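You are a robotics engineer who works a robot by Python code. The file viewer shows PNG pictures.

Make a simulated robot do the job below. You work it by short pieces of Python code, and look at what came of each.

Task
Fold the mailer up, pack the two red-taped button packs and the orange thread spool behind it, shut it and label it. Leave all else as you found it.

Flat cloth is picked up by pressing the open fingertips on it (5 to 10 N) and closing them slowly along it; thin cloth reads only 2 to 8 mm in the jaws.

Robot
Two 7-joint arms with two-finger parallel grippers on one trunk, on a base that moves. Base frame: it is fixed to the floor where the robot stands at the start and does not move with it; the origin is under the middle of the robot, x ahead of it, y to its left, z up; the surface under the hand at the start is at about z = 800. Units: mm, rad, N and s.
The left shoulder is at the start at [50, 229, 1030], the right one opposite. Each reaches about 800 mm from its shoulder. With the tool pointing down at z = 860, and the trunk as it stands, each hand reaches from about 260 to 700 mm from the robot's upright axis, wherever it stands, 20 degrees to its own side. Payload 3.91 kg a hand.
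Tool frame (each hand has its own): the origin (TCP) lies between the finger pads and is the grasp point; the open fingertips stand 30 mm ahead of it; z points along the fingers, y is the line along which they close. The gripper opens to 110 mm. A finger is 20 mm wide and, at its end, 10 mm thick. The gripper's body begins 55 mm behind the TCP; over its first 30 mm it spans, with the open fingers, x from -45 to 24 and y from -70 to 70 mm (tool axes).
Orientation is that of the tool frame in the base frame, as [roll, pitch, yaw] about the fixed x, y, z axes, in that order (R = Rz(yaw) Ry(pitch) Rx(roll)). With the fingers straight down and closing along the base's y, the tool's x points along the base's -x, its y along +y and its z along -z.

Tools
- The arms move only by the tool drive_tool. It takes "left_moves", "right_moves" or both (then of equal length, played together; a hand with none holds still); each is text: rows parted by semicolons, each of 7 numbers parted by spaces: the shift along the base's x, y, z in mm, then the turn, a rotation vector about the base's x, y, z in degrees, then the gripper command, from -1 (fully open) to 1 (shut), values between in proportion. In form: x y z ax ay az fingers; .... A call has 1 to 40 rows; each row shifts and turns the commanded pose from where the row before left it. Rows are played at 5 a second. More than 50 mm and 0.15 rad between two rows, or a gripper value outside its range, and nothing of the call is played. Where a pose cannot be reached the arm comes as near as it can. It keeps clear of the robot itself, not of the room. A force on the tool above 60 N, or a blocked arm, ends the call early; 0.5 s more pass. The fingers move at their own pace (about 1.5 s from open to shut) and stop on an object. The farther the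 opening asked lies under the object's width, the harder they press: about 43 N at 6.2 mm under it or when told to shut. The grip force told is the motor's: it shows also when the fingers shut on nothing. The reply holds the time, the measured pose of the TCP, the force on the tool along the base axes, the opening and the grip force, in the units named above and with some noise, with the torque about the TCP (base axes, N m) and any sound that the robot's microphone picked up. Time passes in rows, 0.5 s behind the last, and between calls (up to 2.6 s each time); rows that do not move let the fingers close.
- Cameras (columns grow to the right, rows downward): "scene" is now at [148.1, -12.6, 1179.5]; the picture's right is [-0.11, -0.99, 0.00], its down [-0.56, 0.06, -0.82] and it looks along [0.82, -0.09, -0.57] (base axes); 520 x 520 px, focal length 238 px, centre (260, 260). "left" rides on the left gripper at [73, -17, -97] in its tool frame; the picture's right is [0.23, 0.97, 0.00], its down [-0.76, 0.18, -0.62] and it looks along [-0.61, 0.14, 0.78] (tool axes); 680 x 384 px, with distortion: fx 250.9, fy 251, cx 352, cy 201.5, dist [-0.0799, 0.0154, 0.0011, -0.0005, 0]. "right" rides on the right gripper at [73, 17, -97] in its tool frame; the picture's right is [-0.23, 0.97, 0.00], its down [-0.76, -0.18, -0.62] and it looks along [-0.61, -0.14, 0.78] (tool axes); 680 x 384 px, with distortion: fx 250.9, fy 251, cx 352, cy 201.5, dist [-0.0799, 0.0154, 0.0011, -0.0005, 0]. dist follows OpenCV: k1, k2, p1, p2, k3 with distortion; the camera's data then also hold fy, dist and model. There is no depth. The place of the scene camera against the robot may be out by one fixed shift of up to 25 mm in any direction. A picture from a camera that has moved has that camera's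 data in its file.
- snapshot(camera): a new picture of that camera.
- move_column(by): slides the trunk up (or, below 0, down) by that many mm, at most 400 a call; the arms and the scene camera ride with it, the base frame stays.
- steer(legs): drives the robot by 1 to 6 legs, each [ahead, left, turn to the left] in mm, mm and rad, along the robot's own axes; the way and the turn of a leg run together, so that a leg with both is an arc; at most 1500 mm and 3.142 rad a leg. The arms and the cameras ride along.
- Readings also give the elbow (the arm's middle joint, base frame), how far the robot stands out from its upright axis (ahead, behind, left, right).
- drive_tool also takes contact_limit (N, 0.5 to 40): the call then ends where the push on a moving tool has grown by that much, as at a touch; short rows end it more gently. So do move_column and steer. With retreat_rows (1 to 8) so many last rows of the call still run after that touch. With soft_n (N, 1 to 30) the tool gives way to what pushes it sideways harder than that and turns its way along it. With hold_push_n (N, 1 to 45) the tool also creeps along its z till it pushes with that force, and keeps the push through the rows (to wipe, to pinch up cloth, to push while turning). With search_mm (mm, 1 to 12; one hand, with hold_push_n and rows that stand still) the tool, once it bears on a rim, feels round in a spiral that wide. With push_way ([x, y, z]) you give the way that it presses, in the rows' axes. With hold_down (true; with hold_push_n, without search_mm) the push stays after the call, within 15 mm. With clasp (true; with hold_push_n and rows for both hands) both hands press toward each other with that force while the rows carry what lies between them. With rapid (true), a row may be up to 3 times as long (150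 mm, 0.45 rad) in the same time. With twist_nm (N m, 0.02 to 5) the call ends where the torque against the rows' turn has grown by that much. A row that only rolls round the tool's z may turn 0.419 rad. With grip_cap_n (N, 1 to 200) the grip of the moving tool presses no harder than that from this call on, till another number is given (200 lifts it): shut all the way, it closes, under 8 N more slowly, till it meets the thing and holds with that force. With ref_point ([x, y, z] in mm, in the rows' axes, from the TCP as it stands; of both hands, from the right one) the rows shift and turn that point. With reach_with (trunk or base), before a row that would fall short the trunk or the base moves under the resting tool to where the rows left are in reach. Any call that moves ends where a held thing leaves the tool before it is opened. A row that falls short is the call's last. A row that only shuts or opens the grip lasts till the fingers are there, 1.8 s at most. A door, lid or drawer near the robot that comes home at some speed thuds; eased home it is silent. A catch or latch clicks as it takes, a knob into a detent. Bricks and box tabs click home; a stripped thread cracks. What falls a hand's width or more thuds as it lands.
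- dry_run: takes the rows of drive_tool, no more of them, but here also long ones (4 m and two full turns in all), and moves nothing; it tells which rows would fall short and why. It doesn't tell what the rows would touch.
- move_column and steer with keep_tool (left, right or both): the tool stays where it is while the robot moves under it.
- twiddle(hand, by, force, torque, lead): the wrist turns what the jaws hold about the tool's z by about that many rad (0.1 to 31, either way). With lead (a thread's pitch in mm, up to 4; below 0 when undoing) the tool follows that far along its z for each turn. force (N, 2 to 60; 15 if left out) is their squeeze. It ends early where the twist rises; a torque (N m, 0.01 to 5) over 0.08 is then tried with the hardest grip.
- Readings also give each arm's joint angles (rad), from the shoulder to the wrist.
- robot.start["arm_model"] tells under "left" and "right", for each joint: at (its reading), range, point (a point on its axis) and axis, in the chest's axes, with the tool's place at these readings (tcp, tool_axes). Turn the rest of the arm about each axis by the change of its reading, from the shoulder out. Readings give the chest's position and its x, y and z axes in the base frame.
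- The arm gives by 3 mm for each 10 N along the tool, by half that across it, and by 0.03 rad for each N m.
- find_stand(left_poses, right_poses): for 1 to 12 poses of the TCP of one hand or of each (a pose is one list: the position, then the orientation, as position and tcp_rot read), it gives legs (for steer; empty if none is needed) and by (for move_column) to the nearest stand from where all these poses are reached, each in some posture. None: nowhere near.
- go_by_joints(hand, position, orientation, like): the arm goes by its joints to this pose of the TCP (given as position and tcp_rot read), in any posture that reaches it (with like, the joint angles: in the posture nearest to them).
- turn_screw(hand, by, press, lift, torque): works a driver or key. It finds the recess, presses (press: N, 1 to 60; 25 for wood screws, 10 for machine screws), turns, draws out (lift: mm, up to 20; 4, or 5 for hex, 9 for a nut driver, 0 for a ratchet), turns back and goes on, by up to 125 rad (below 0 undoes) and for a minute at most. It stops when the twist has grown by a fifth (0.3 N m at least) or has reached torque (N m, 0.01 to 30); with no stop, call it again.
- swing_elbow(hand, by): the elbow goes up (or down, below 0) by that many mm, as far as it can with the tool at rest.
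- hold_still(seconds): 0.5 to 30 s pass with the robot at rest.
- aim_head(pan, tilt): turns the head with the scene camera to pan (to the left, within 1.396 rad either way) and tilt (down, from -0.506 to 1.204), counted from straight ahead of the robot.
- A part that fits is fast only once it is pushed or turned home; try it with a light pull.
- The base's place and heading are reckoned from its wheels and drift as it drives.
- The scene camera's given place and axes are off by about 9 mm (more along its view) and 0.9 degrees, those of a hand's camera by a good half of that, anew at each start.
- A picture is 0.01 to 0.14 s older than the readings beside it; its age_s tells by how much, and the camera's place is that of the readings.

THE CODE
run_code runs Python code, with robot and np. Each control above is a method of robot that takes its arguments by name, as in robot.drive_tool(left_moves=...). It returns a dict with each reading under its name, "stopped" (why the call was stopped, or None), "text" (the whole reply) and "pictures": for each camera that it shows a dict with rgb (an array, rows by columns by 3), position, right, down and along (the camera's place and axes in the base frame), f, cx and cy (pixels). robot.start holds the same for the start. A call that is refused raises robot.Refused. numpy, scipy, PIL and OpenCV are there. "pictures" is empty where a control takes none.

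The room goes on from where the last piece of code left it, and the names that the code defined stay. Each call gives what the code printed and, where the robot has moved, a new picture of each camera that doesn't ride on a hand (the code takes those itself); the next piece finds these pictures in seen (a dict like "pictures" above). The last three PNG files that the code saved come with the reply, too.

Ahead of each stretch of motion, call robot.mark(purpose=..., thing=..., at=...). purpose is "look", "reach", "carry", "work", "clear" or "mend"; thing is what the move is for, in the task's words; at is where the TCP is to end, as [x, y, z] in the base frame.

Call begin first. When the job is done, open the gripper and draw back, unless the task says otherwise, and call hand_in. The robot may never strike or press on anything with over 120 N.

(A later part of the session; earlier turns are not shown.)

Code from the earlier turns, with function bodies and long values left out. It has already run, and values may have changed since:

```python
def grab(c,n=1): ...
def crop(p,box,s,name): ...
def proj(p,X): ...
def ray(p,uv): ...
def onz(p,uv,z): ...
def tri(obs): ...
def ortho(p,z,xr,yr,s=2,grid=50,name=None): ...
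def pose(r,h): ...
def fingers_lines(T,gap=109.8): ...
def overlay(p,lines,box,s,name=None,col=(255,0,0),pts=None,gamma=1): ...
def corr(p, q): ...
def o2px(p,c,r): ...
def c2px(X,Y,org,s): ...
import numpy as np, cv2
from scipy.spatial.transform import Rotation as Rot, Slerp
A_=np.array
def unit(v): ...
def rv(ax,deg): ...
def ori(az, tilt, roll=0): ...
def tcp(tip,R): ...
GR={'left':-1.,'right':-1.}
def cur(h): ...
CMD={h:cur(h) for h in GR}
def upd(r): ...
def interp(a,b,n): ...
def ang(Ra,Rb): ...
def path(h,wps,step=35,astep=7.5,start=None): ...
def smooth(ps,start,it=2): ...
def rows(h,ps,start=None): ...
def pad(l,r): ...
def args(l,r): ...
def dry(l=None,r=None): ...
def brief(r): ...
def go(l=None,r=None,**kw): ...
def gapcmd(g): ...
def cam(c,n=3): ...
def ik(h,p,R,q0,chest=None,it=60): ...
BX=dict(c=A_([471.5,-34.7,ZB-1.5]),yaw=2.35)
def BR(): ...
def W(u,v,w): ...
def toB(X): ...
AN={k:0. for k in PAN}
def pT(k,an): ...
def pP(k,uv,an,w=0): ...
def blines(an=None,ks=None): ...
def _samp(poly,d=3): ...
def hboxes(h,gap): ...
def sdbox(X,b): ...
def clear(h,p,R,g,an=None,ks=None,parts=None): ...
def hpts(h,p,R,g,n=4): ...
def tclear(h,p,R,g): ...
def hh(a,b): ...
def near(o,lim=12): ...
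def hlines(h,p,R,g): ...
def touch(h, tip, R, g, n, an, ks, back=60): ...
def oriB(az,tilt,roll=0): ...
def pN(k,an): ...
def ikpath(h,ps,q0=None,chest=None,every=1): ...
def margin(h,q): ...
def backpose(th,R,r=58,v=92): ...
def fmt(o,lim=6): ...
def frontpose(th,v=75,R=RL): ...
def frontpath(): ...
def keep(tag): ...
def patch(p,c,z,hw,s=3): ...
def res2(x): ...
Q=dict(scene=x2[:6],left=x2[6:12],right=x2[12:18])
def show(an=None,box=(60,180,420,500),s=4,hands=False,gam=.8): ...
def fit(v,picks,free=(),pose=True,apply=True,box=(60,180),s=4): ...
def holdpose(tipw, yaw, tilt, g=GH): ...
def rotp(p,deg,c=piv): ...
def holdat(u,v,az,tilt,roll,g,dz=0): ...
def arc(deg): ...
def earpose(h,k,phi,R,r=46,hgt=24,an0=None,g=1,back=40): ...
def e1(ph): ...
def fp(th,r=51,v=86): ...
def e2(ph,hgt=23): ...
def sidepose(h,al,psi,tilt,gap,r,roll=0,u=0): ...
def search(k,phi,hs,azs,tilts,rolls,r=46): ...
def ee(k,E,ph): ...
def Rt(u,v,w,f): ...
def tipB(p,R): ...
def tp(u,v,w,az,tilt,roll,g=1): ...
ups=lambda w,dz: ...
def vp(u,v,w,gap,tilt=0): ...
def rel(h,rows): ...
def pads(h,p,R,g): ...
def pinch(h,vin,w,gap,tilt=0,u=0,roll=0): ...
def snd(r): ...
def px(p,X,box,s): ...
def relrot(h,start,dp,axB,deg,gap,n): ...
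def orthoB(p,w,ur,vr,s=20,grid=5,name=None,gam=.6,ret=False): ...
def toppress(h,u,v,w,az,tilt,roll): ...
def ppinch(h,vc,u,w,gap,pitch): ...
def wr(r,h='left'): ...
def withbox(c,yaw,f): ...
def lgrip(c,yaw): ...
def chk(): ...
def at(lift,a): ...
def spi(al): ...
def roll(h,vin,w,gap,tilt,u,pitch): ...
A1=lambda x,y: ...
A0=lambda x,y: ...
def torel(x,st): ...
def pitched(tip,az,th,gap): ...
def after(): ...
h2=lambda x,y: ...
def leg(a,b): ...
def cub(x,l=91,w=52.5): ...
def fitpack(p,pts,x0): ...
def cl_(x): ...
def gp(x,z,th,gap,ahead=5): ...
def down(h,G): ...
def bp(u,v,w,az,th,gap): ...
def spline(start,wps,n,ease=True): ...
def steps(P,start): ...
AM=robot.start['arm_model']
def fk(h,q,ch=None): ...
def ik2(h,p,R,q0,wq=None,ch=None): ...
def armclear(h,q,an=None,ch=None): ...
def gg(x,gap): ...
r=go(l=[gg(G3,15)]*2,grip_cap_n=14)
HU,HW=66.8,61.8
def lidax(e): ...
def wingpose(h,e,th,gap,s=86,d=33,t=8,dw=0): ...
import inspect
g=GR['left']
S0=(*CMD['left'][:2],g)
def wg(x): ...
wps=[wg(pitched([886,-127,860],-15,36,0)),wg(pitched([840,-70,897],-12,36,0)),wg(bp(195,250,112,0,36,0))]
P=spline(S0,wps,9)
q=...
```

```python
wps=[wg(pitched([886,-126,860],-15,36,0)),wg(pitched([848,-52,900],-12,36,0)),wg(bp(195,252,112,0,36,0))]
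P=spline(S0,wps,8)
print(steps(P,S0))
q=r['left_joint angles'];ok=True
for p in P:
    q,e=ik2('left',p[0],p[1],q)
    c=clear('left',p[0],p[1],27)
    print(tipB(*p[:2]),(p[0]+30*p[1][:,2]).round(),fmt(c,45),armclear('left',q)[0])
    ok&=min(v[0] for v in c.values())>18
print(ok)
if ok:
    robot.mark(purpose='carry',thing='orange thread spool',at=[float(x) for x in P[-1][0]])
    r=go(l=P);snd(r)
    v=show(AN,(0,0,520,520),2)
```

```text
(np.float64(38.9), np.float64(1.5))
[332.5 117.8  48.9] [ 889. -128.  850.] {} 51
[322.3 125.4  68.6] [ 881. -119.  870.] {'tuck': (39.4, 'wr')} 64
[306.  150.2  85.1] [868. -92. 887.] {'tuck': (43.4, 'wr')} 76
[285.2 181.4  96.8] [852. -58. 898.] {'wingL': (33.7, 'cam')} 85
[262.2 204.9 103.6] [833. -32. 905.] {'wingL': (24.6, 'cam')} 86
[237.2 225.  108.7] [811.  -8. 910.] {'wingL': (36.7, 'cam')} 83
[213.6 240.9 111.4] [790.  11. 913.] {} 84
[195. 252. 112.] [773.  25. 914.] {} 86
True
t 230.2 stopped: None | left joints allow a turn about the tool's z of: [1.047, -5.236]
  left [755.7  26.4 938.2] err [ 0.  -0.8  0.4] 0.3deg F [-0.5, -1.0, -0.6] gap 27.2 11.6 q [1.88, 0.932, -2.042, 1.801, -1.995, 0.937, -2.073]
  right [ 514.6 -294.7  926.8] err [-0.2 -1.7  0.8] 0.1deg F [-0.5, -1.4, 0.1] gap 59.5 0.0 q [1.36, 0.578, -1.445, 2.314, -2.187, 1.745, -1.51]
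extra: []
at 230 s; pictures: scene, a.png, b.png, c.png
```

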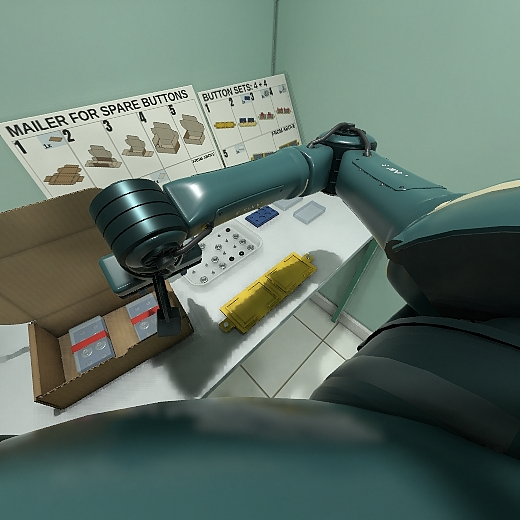

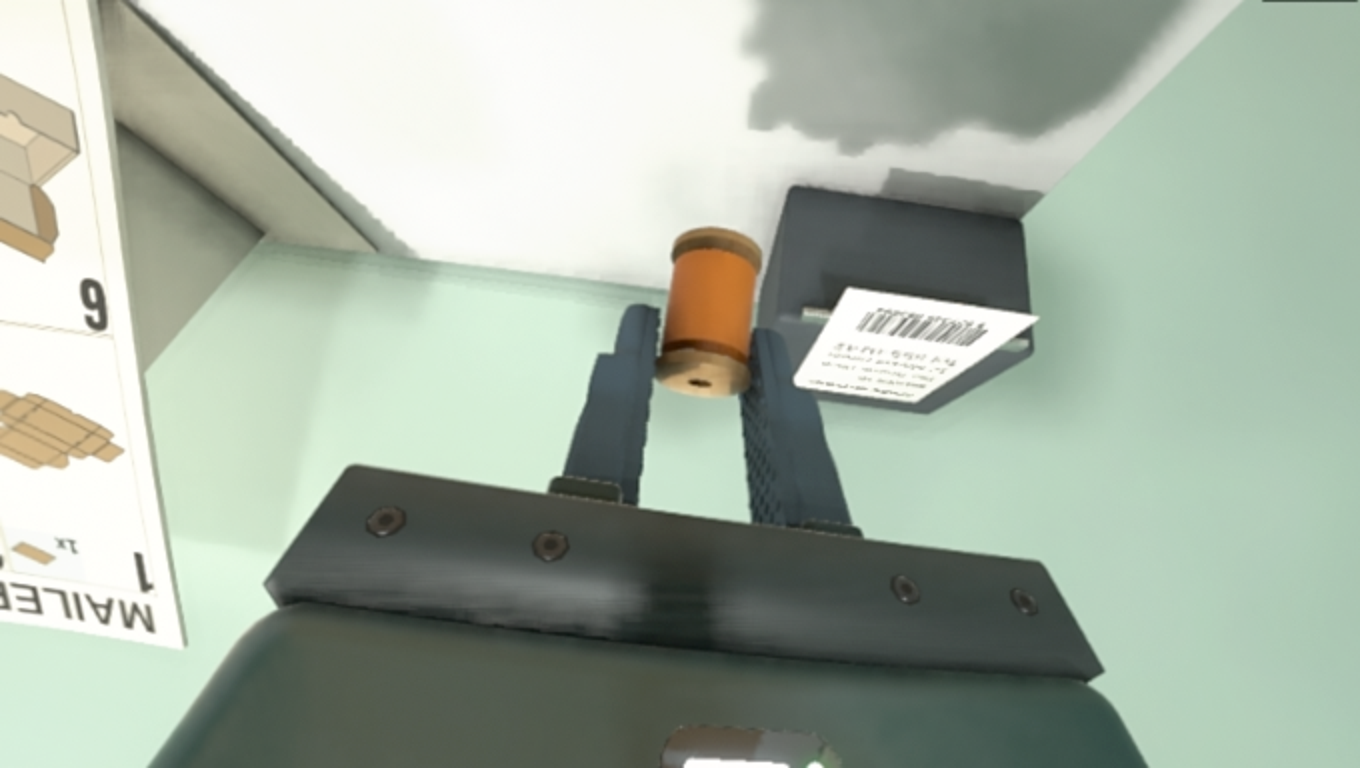

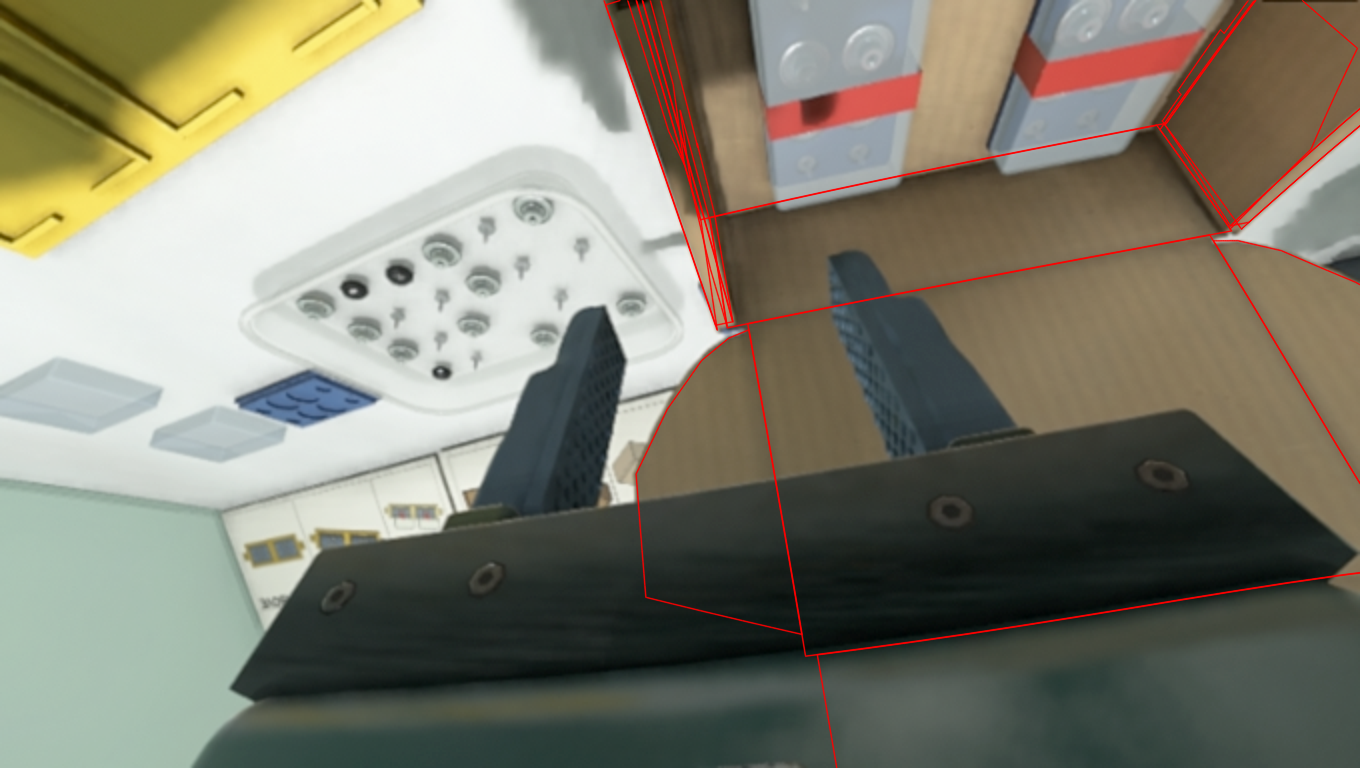

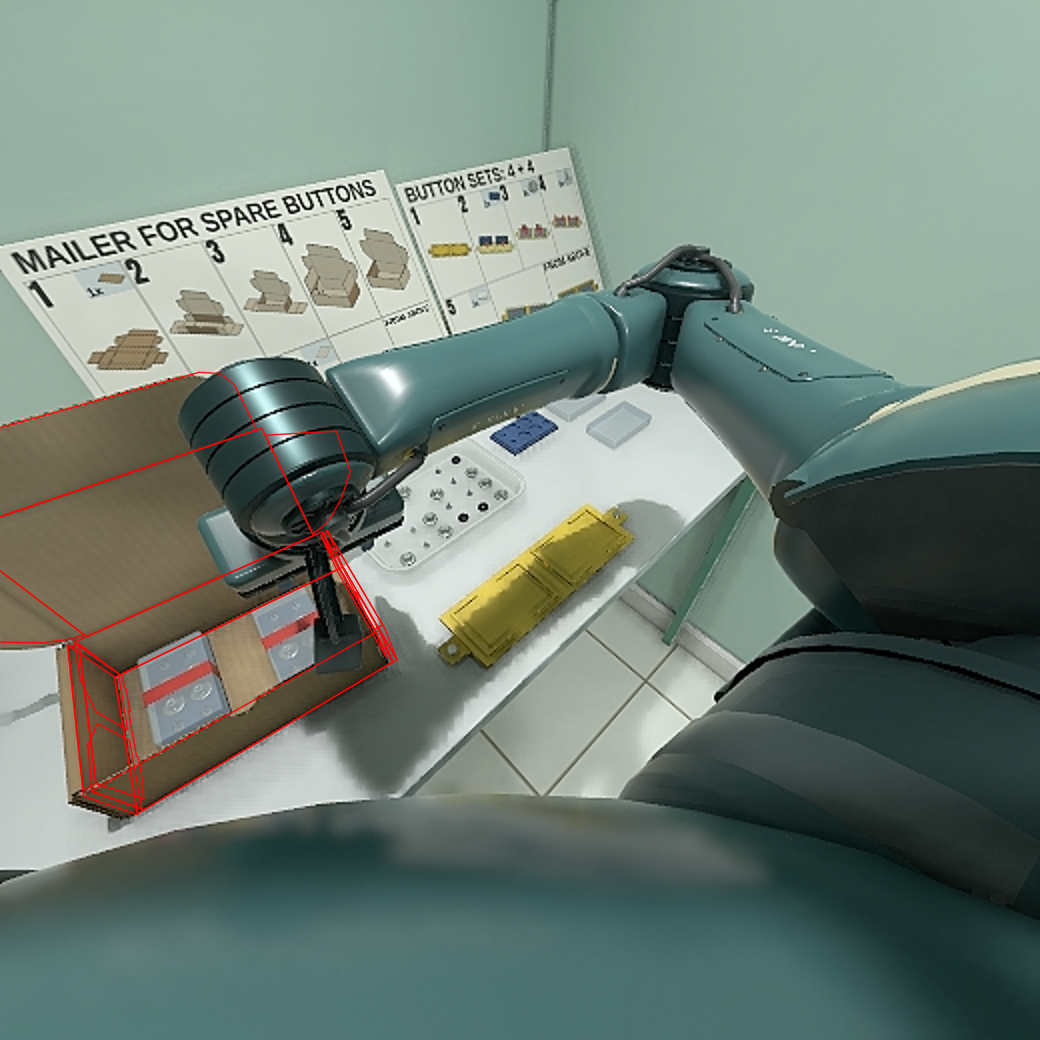

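```python
LD=corr(v['L'],Q['left'])
robot.mark(purpose='carry',thing='orange thread spool',at=[float(x) for x in bp(75,252,112,0,36,0)[0]])
r=robot.steer(legs=[[-120,0,0]]);upd(r);brief(r)
r=robot.aim_head(pan=-0.106,tilt=0.602);upd(r);brief(r)
for h in('left','right'): CMD[h]=cur(h)[:2]
print(r['robot x, y, heading'],r['chest position'],r['head pan, tilt'])
v=show(AN,(80,140,440,500),3)
print(tipB(*CMD['left']),tipB(*CMD['right']))
```

```text
t 231.7 stopped: None | 
  left [635.7  44.8 939.2] err [-120.    17.6    1.4] 0.2deg F [0.1, 0.2, 0.4] gap 27.2 11.7 q [1.88, 0.932, -2.042, 1.801, -1.997, 0.937, -2.073]
  right [ 396.6 -277.3  928.2] err [-118.2   15.7    2.2] 0.1deg F [0.4, 0.7, -0.5] gap 59.5 0.1 q [1.36, 0.578, -1.447, 2.314, -2.187, 1.745, -1.51]
t 233.0 stopped: None | 
  left [635.3  44.8 938.9] err [-120.4   17.6    1.1] 0.2deg F [0.5, -0.4, -0.5] gap 27.2 11.3 q [1.88, 0.932, -2.042, 1.801, -1.997, 0.937, -2.073]
  right [ 396.3 -277.3  928. ] err [-118.5   15.7    2. ] 0.1deg F [-0.6, 0.2, 0.3] gap 59.5 0.0 q [1.36, 0.578, -1.447, 2.314, -2.187, 1.745, -1.51]
[31.9, -134.6, -0.152] [32.9, -135.0, 1113.4] [-0.11, 0.604]
[ 73.3 251.8 113.1] [-119.5 -101.8  100. ]
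at 233 s; pictures: scene, a.png, b.png, c.png
```

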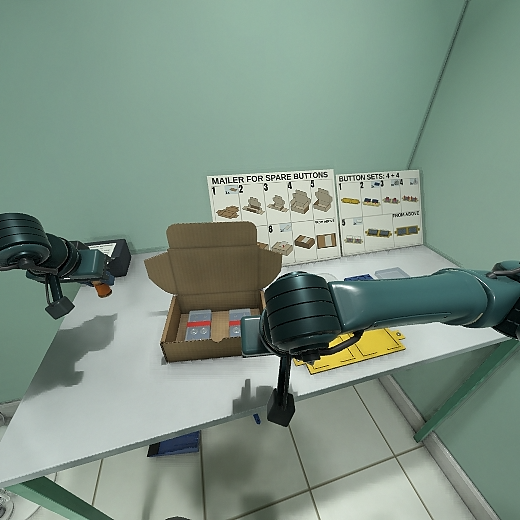

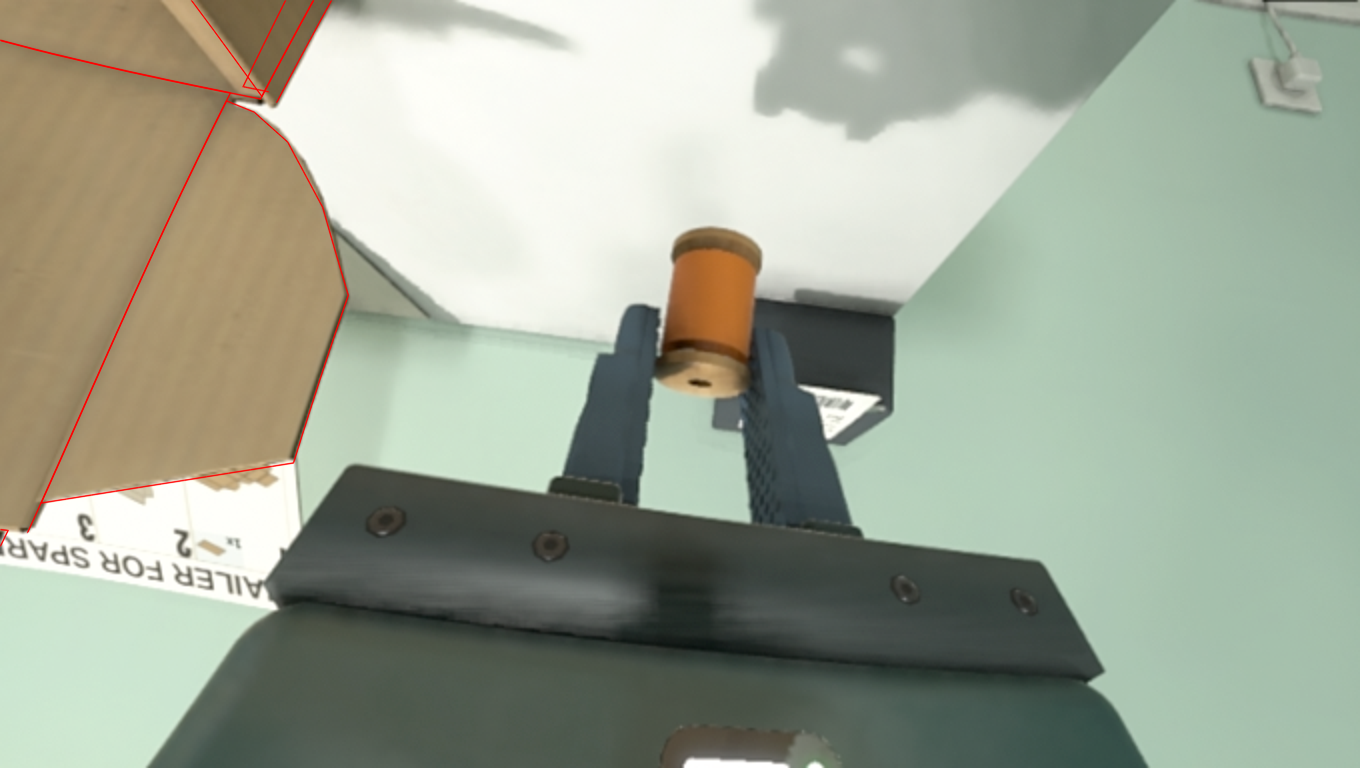

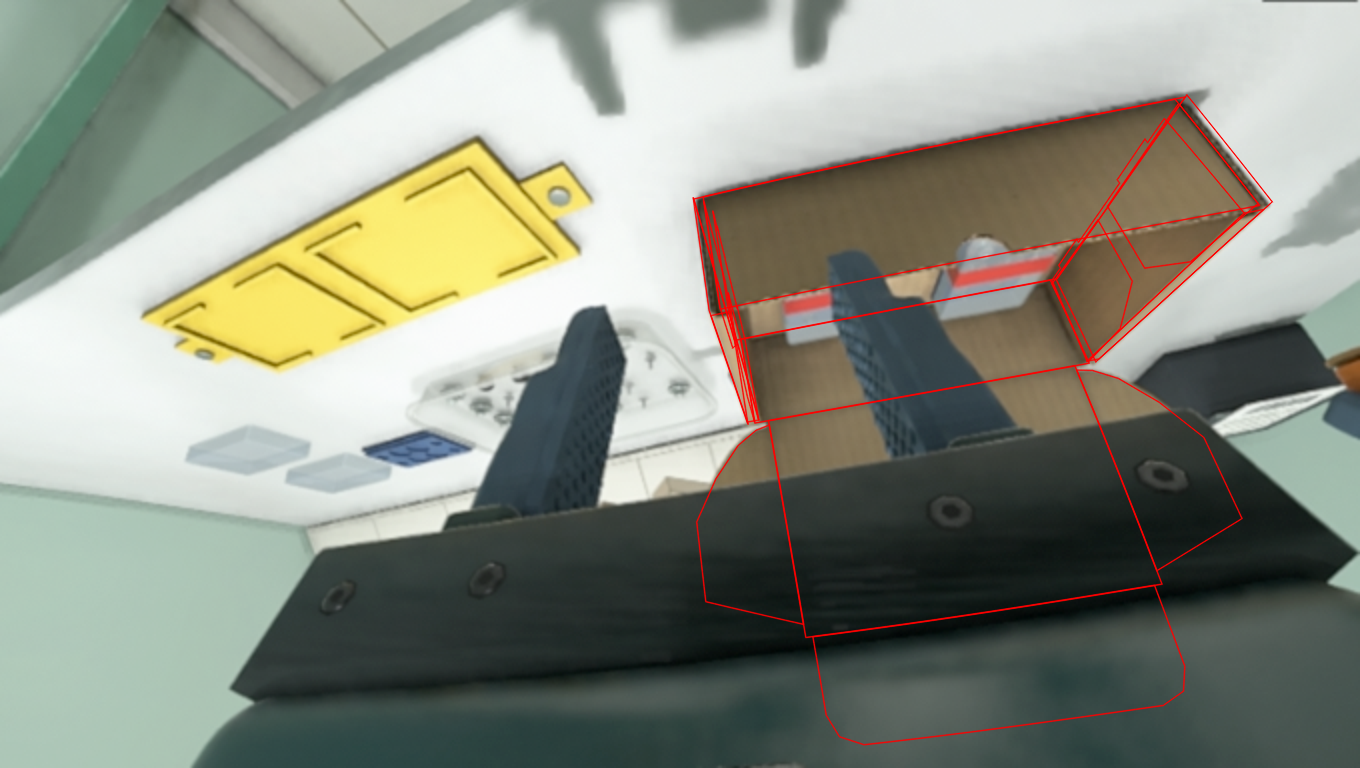

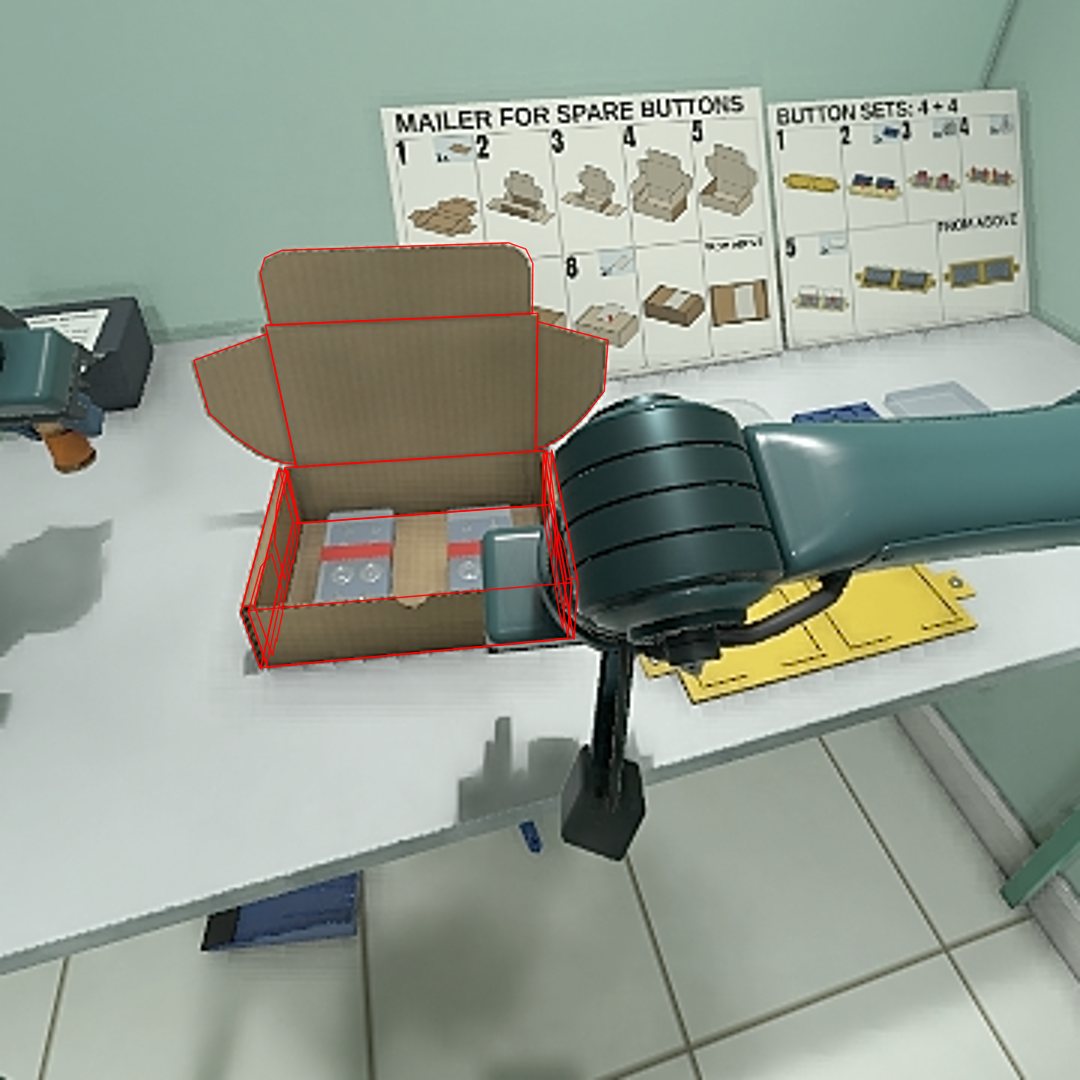

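```python
g=GR['left']
SL=(*CMD['left'][:2],g);SR=(*CMD['right'][:2],GR['right'])
wl=[wg(bp(18,200,112,0,36,0)),wg(bp(0,120,106,0,36,0)),wg(bp(10,28,98,0,36,0)),wg(bp(20,0,68,0,36,0)),wg(bp(22,0,35,0,36,0))]
n=14
PL=spline(SL,wl,n)
E0=90-AN['lid']
preR=wingpose('right',E0,0,26,s=140)
print(tipB(*preR[:2]),BR().T@preR[1])
print(np.degrees((Rot.from_matrix(preR[1]@SR[1].T)).as_rotvec()))
preL=wingpose('left',E0,0,26,s=140)
print(np.degrees((Rot.from_matrix(preL[1]@PL[-1][1].T)).as_rotvec()))
q=r['left_joint angles']
for p in PL:
    q,e=ik2('left',p[0],p[1],q)
    print(tipB(*p[:2]),fmt(clear('left',p[0],p[1],27),25),armclear('left',q)[0],round(e,1),q.round(2))
print(AM['left']['range'],AM['right']['range'])
```

```text
[  70.8 -129.3  201.7] [[ 0.004  1.    -0.028]
 [ 0.99   0.     0.139]
 [ 0.139 -0.028 -0.99 ]]
[ 31.003  25.116 -87.219]
[-27.666  40.14   85.757]
[ 59.3 243.2 113. ] {} 119 0.0 [ 1.89  0.95 -2.04  1.87 -2.03  0.97 -2.02]
[ 43.5 231.1 112.8] {} 124 0.0 [ 1.89  0.95 -2.04  1.94 -2.07  1.   -1.95]
[ 28.2 215.4 112.5] {} 129 0.0 [ 1.9   0.94 -2.04  2.01 -2.1   1.04 -1.87]
[ 16.4 196.7 111.9] {} 132 0.0 [ 1.9   0.9  -2.04  2.05 -2.12  1.07 -1.79]
[  7.1 172.5 110.4] {} 135 0.0 [ 1.9   0.84 -2.04  2.08 -2.14  1.11 -1.7 ]
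[  0.9 143.9 108. ] {} 133 0.0 [ 1.89  0.75 -2.04  2.09 -2.15  1.14 -1.61]
[  0.4 115.3 105.6] {} 127 0.0 [ 1.89  0.65 -2.03  2.06 -2.14  1.16 -1.54]
[  3.   85.9 103.9] {} 123 0.0 [ 1.89  0.55 -2.03  2.01 -2.12  1.17 -1.49]
[  6.2  56.9 101.9] {} 119 0.0 [ 1.88  0.44 -2.03  1.95 -2.1   1.17 -1.45]
[ 9.4 32.2 98.8] {} 116 0.0 [ 1.87  0.36 -2.02  1.89 -2.08  1.17 -1.42]
[14.7 11.2 87.9] {} 111 0.0 [ 1.84  0.29 -2.02  1.82 -2.08  1.17 -1.41]
[19.9  0.  68.6] {} 105 0.0 [ 1.79  0.25 -2.03  1.77 -2.12  1.16 -1.4 ]
[21.3 -0.  51.1] {} 102 0.0 [ 1.74  0.24 -2.03  1.75 -2.16  1.16 -1.39]
[22.  0. 35.] {} 101 0.0 [ 1.7   0.24 -2.03  1.73 -2.21  1.15 -1.38]
[[-1.15192, 2.96706], [-0.40143, 2.56563], [-2.56563, 2.56563], [0.03491, 2.51327], [-2.86234, 2.86234], [-2.00713, 2.00713], [-3.00197, 3.00197]] [[-1.15192, 2.96706], [-0.40143, 2.56563], [-2.56563, 2.56563], [0.03491, 2.51327], [-2.86234, 2.86234], [-2.00713, 2.00713], [-3.00197, 3.00197]]
at 233 s; pictures: none, as the robot has not moved
```

```python
def mid(a,b,f,tip,gap):
    R=(Rot.from_rotvec(Rot.from_matrix(b[1]@a[1].T).as_rotvec()*f)).as_matrix()@a[1]
    return (tcp(W(*tip),R),R,gapcmd(gap))
preR=wingpose('right',E0,0,28,s=140)
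wr_=[mid(SR,preR,.42,(-50,-138,165),28),mid(SR,preR,.85,(35,-134,207),28),preR]
PR=spline(SR,wr_,n)
print(steps(PL,SL),steps(PR,SR))
q=r['right_joint angles']
for p,pl in zip(PR,PL):
    q,e=ik2('right',p[0],p[1],q)
    print(tipB(*p[:2]),fmt(clear('right',p[0],p[1],28),30),armclear('right',q),round(e,1),q.round(2),hh(pl,p))
print(dry(l=PL,r=PR))
```

```text
(np.float64(29.6), np.float64(0.1)) (np.float64(21.8), np.float64(8.6))
[-112.8 -107.7  108.1] {} (217, array([ 284., -566., 1073.])) 0.0 [ 1.41  0.6  -1.44  2.28 -2.11  1.73 -1.47] 234.3
[-104.  -114.6  117.9] {} (205, array([ 283., -569., 1085.])) 0.0 [ 1.45  0.61 -1.43  2.24 -2.04  1.72 -1.42] 225.6
[ -93.3 -121.9  129. ] {} (191, array([ 281., -573., 1098.])) 0.0 [ 1.5   0.62 -1.43  2.19 -1.96  1.71 -1.37] 209.3
[ -81.  -128.8  140.6] {} (176, array([ 280., -574., 1109.])) 0.0 [ 1.54  0.63 -1.42  2.11 -1.88  1.7  -1.32] 189.6
[ -67.4 -134.3  152.1] {} (161, array([ 281., -574., 1119.])) 0.0 [ 1.58  0.63 -1.42  2.03 -1.8   1.7  -1.27] 158.6
[ -52.7 -137.7  163.1] {} (146, array([ 283., -570., 1128.])) 0.0 [ 1.61  0.61 -1.41  1.93 -1.74  1.71 -1.22] 125.0
[ -37.  -138.8  174.1] {} (132, array([ 288., -564., 1135.])) 0.0 [ 1.64  0.59 -1.41  1.81 -1.67  1.72 -1.16] 91.9
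[ -20.2 -138.7  185.8] {} (122, array([ 293., -556., 1142.])) 0.0 [ 1.66  0.55 -1.41  1.69 -1.62  1.73 -1.1 ] 60.9
[  -2.9 -137.7  196.1] {} (114, array([ 300., -546., 1148.])) 0.0 [ 1.68  0.52 -1.41  1.55 -1.57  1.74 -1.05] 45.3
[  14.3 -136.2  203.5] {} (108, array([ 307., -535., 1152.])) 0.0 [ 1.7   0.47 -1.4   1.42 -1.53  1.74 -1.  ] 40.3
[  30.8 -134.5  206.8] {} (104, array([ 314., -523., 1154.])) 0.0 [ 1.7   0.43 -1.4   1.29 -1.5   1.75 -0.96] 64.4
[  45.9 -132.7  206.5] {} (99, array([ 320., -511., 1154.])) 0.0 [ 1.7   0.39 -1.4   1.17 -1.48  1.75 -0.93] 72.6
[  59.6 -130.9  204.5] {} (96, array([ 326., -500., 1154.])) 0.0 [ 1.69  0.34 -1.4   1.06 -1.47  1.74 -0.91] 81.8
[  70.8 -129.3  201.7] {} (93, array([ 331., -489., 1153.])) 0.0 [ 1.69  0.31 -1.4   0.96 -1.46  1.74 -0.89] 92.7
every row is in reach
every row is in reach
at 233 s; pictures: scene
```

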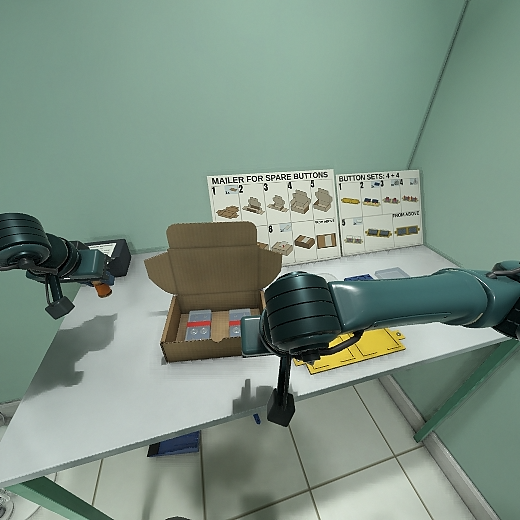

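```python
n=16
PL=spline(SL,wl,n);PR=spline(SR,wr_,n-1);PR=PR+[PR[-1]]
print(steps(PL,SL),steps(PR,SR),min(hh(a,b) for a,b in zip(PL,PR)))
robot.mark(purpose='carry',thing='orange thread spool',at=[float(x) for x in PL[-1][0]])
r=go(l=PL,r=PR);snd(r)
v=show(AN,(80,140,440,500),3)
```

```text
(np.float64(26.0), np.float64(0.1)) (np.float64(20.4), np.float64(8.0)) 52.0
t 237.2 stopped: None | left joints allow a turn about the tool's z of: [1.92, -5.061] / right joints allow a turn about the tool's z of: [3.84, -2.094]
  left [ 550.7 -195.2  862.6] err [3.  1.6 1.8] 0.2deg F [-0.2, -0.3, -1.2] gap 27.2 11.5 q [1.646, 0.264, -1.977, 1.723, -2.234, 1.185, -1.424]
  right [ 593.9 -335.6 1032.8] err [-0.7  3.1 -0.1] 0.3deg F [0.2, 0.3, -0.3] gap 27.6 0.1 q [1.646, 0.298, -1.318, 0.969, -1.539, 1.775, -0.88]
extra: []
at 237 s; pictures: scene, a.png, b.png, c.png
```

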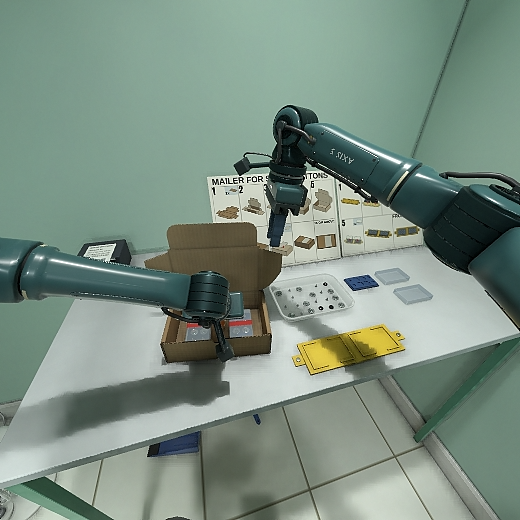

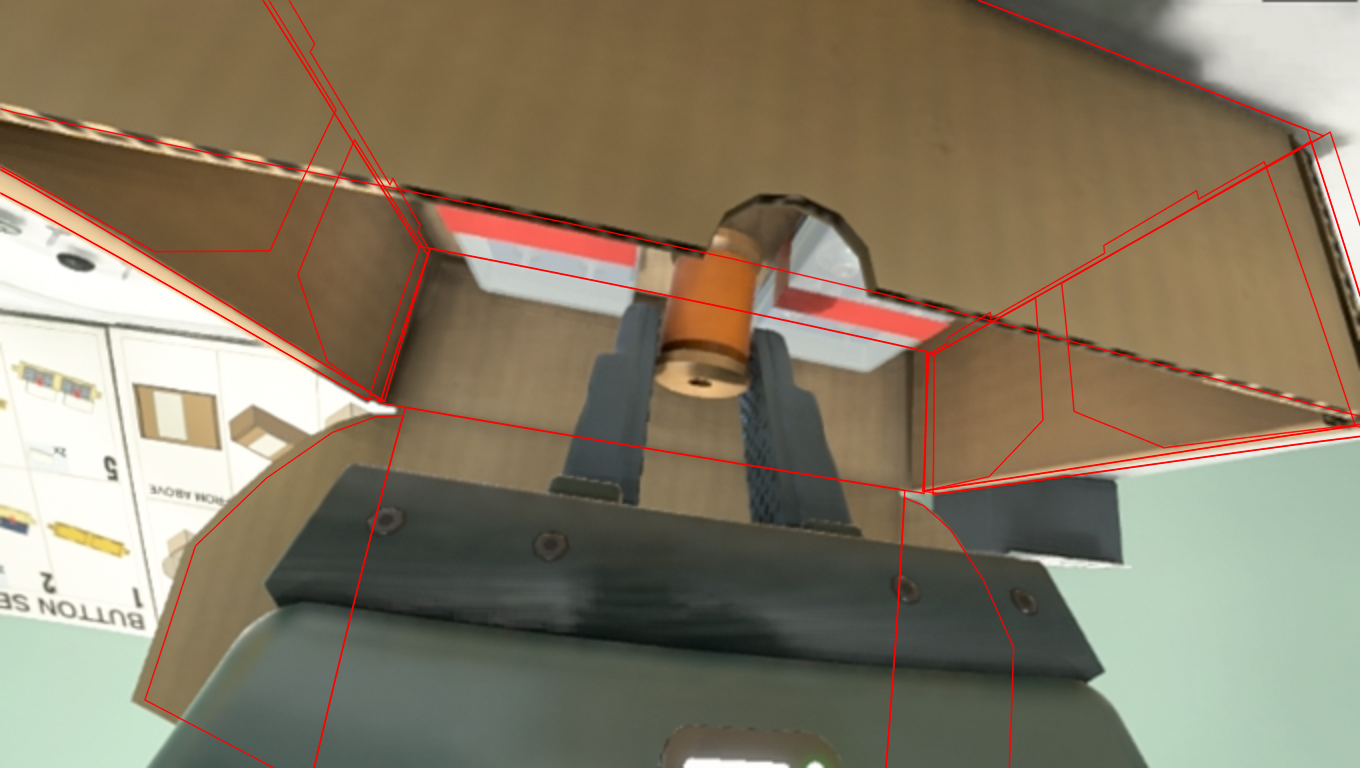

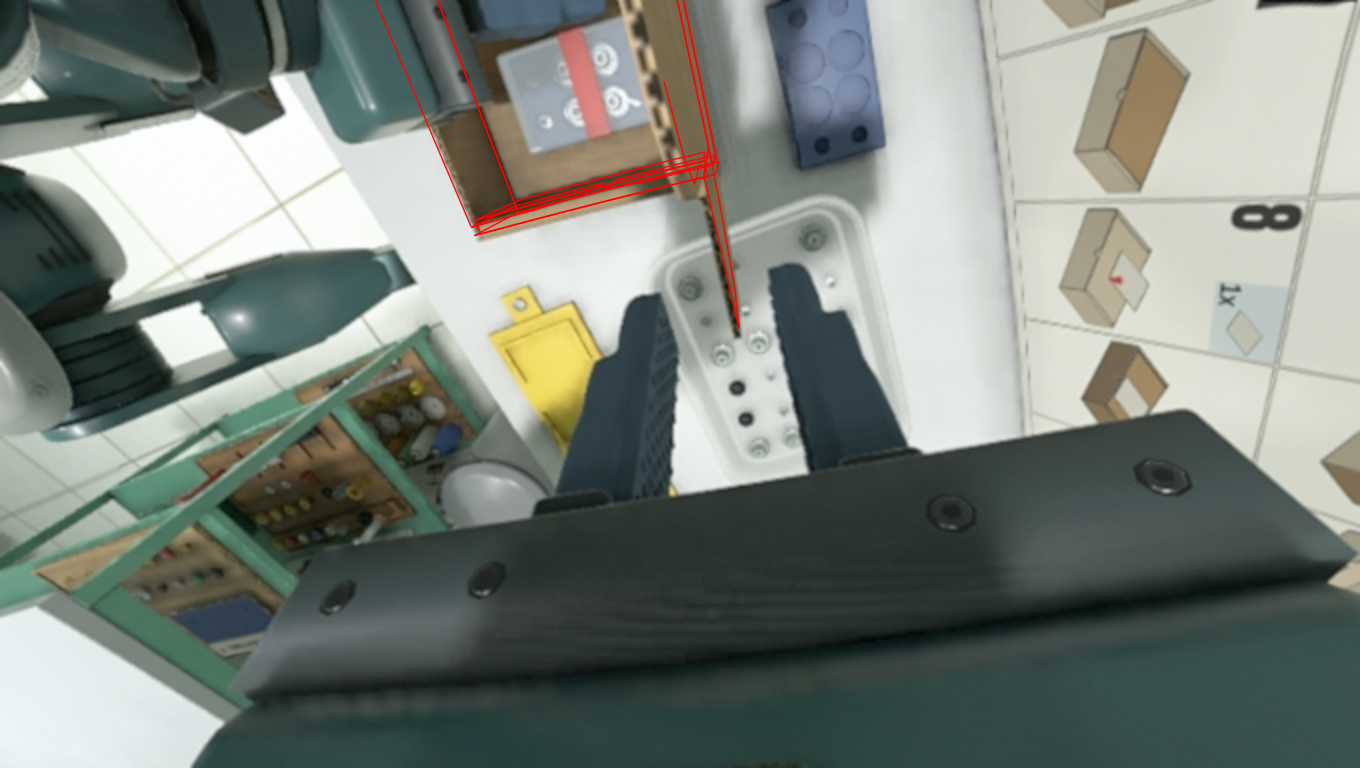

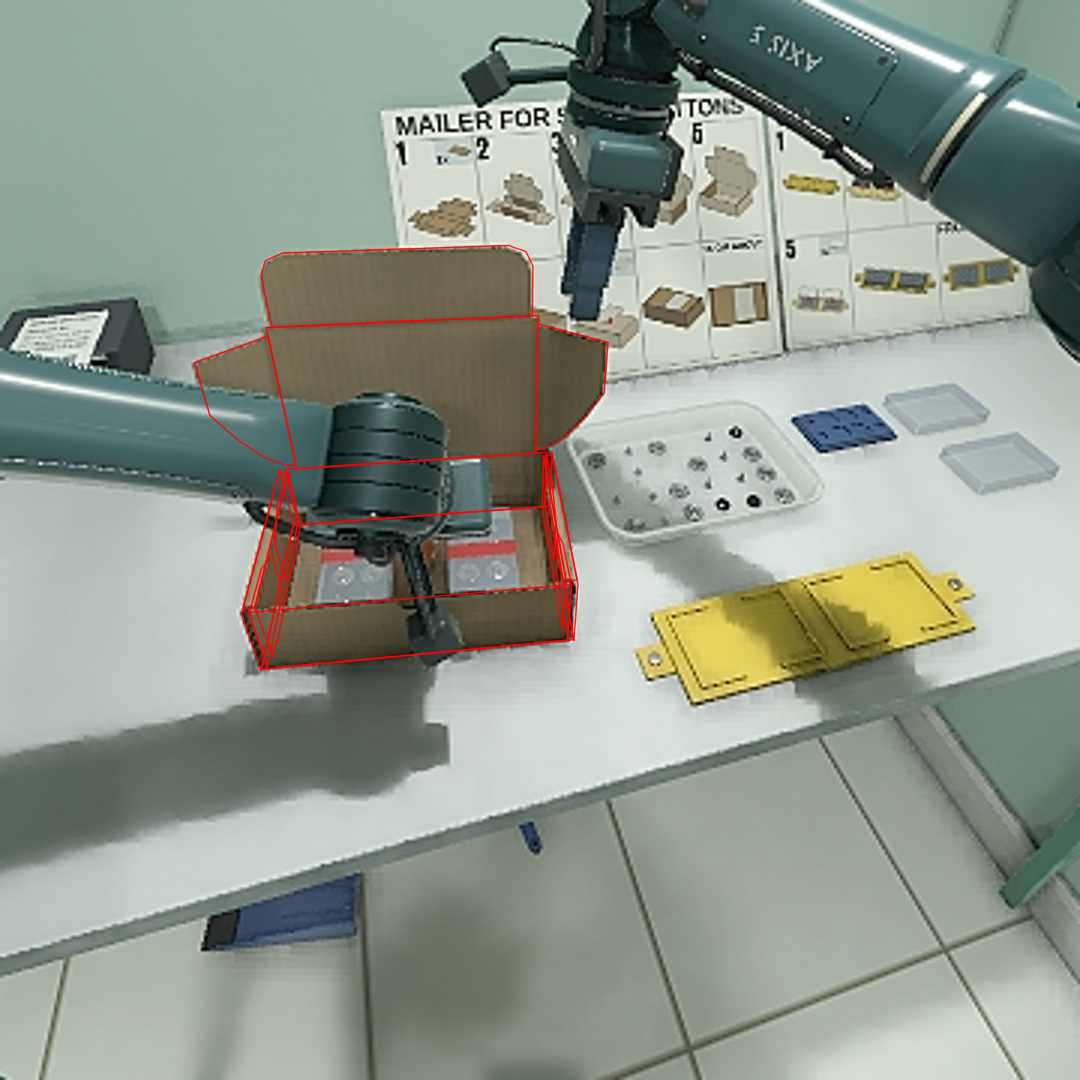

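```python
for h in('left','right'): CMD[h]=cur(h)[:2]
print(tipB(*CMD['left']))
rows=rel('left',[(0,0,-4,None),(0,0,-3,None),(0,0,-2,None),(0,0,-1,None)])
robot.mark(purpose='carry',thing='orange thread spool',at=[float(x) for x in rows[-1][0]])
r=go(l=rows,contact_limit=2.5);snd(r);wr(r);print(tipB(*cur('left')[:2]))
v=show(AN,(80,140,440,500),3)
```

```text
[24.7  2.  36.8]
Traceback (most recent call last):
  File "code134", line 5, in <module>
    r=go(l=rows,contact_limit=2.5);snd(r);wr(r);print(tipB(*cur('left')[:2]))
TypeError: 'list' object is not callable
at 237 s; pictures: none, as the robot has not moved
```

```python
import dis
dis.dis(args)
import gc,types
print([o for o in gc.get_objects() if isinstance(o,types.FunctionType) and o.__name__=='rows'])
```

```text
46           RESUME                   0

 47           LOAD_GLOBAL              1 (pad + NULL)
              LOAD_FAST_LOAD_FAST      1 (l, r)
              CALL                     2
              UNPACK_SEQUENCE          2
              STORE_FAST_STORE_FAST    1 (l, r)
              BUILD_MAP                0
              STORE_FAST               2 (k)

 48           LOAD_FAST                0 (l)
              TO_BOOL
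              POP_JUMP_IF_FALSE       15 (to L1)
              LOAD_GLOBAL              3 (rows + NULL)
              LOAD_CONST               1 ('left')
              LOAD_FAST                0 (l)
              CALL                     2
              LOAD_FAST                2 (k)
              LOAD_CONST               2 ('left_moves')
              STORE_SUBSCR

 49   L1:     LOAD_FAST                1 (r)
              TO_BOOL
              POP_JUMP_IF_FALSE       15 (to L2)
              LOAD_GLOBAL              3 (rows + NULL)
              LOAD_CONST               3 ('right')
              LOAD_FAST                1 (r)
              CALL                     2
              LOAD_FAST                2 (k)
              LOAD_CONST               4 ('right_moves')
              STORE_SUBSCR

 50   L2:     LOAD_FAST                2 (k)
              RETURN_VALUE
[]
at 237 s; pictures: none, as the robot has not moved
```

```python
dn=rows
def rows(h,L):
    p,R=CMD[h][:2];out=[]
    for p2,R2,g2 in L:
        d=A_(p2)-A_(p);a=np.degrees(Rot.from_matrix(R2@R.T).as_rotvec())
        out.append(' '.join('%.3f'%x for x in (*d,*a,g2)));p,R=p2,R2
    return '; '.join(out)
print(args(dn,None));dis.dis(pad)
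```

```text
{'left_moves': '0.000 0.000 -4.000 0.000 0.000 0.000 0.727; 0.000 0.000 -3.000 0.000 0.000 0.000 0.727; 0.000 0.000 -2.000 0.000 0.000 0.000 0.727; 0.000 0.000 -1.000 0.000 0.000 0.000 0.727'}
 42           RESUME                   0

 43           LOAD_FAST                0 (l)
              TO_BOOL
              POP_JUMP_IF_FALSE       83 (to L1)
              LOAD_FAST                1 (r)
              TO_BOOL
              POP_JUMP_IF_FALSE       76 (to L1)

 44           LOAD_GLOBAL              1 (max + NULL)
              LOAD_GLOBAL              3 (len + NULL)
              LOAD_FAST                0 (l)
              CALL                     1
              LOAD_GLOBAL              3 (len + NULL)
              LOAD_FAST                1 (r)
              CALL                     1
              CALL                     2
              STORE_FAST_LOAD_FAST    32 (n, l)
              LOAD_FAST                0 (l)
              LOAD_CONST               1 (-1)
              BINARY_SUBSCR
              BUILD_LIST               1
              LOAD_FAST                2 (n)
              LOAD_GLOBAL              3 (len + NULL)
              LOAD_FAST                0 (l)
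              CALL                     1
              BINARY_OP               10 (-)
              BINARY_OP                5 (*)
              BINARY_OP                0 (+)
              STORE_FAST_LOAD_FAST     1 (l, r)
              LOAD_FAST                1 (r)
              LOAD_CONST               1 (-1)
              BINARY_SUBSCR
              BUILD_LIST               1
              LOAD_FAST                2 (n)
              LOAD_GLOBAL              3 (len + NULL)
              LOAD_FAST                1 (r)
              CALL                     1
              BINARY_OP               10 (-)
              BINARY_OP                5 (*)
              BINARY_OP                0 (+)
              STORE_FAST               1 (r)

 45   L1:     LOAD_FAST_LOAD_FAST      1 (l, r)
              BUILD_TUPLE              2
              RETURN_VALUE
at 237 s; pictures: none, as the robot has not moved
```

```python
robot.mark(purpose='carry',thing='orange thread spool',at=[float(x) for x in dn[-1][0]])
r=go(l=dn,contact_limit=2.5);snd(r);wr(r);print(tipB(*cur('left')[:2]))
v=show(AN,(80,140,440,500),3)
```

```text
t 238.7 stopped: stopped in row 4 (left hand): the force on the tool changed by as much as was asked; the commanded pose now lies on the row's line, as far along as the tool got | left joints allow a turn about the tool's z of: [1.92, -5.061] / stopped in row 4 (left hand): the force on the tool changed by as much as was asked; the commanded pose now lies on the row's line, as far along as the tool got
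  left [ 551.5 -197.1  854.4] err [ 0.8 -1.9  1.8] 0.0deg F [-0.8, 0.3, 0.6] gap 27.2 12.2 q [1.63, 0.257, -1.984, 1.709, -2.248, 1.176, -1.419]
  right [ 593.8 -335.6 1032.9] err [-0.1  0.   0.1] 0.0deg F [0.1, 0.7, -0.7] gap 27.6 0.0 q [1.646, 0.298, -1.318, 0.969, -1.539, 1.775, -0.88]
extra: ["stopped in row 4 (left hand): the force on the tool changed by as much as was asked; the commanded pose now lies on the row's line, as far along as the tool got"]
left F box [-0.8  0.2  0.6] T box [ 0.04 -0.04  0.  ] TCP [ 8.2  0.3 52.9] contact u,v ~ None
[25.8  0.2 28.6]
at 239 s; pictures: scene, a.png, b.png, c.png
```

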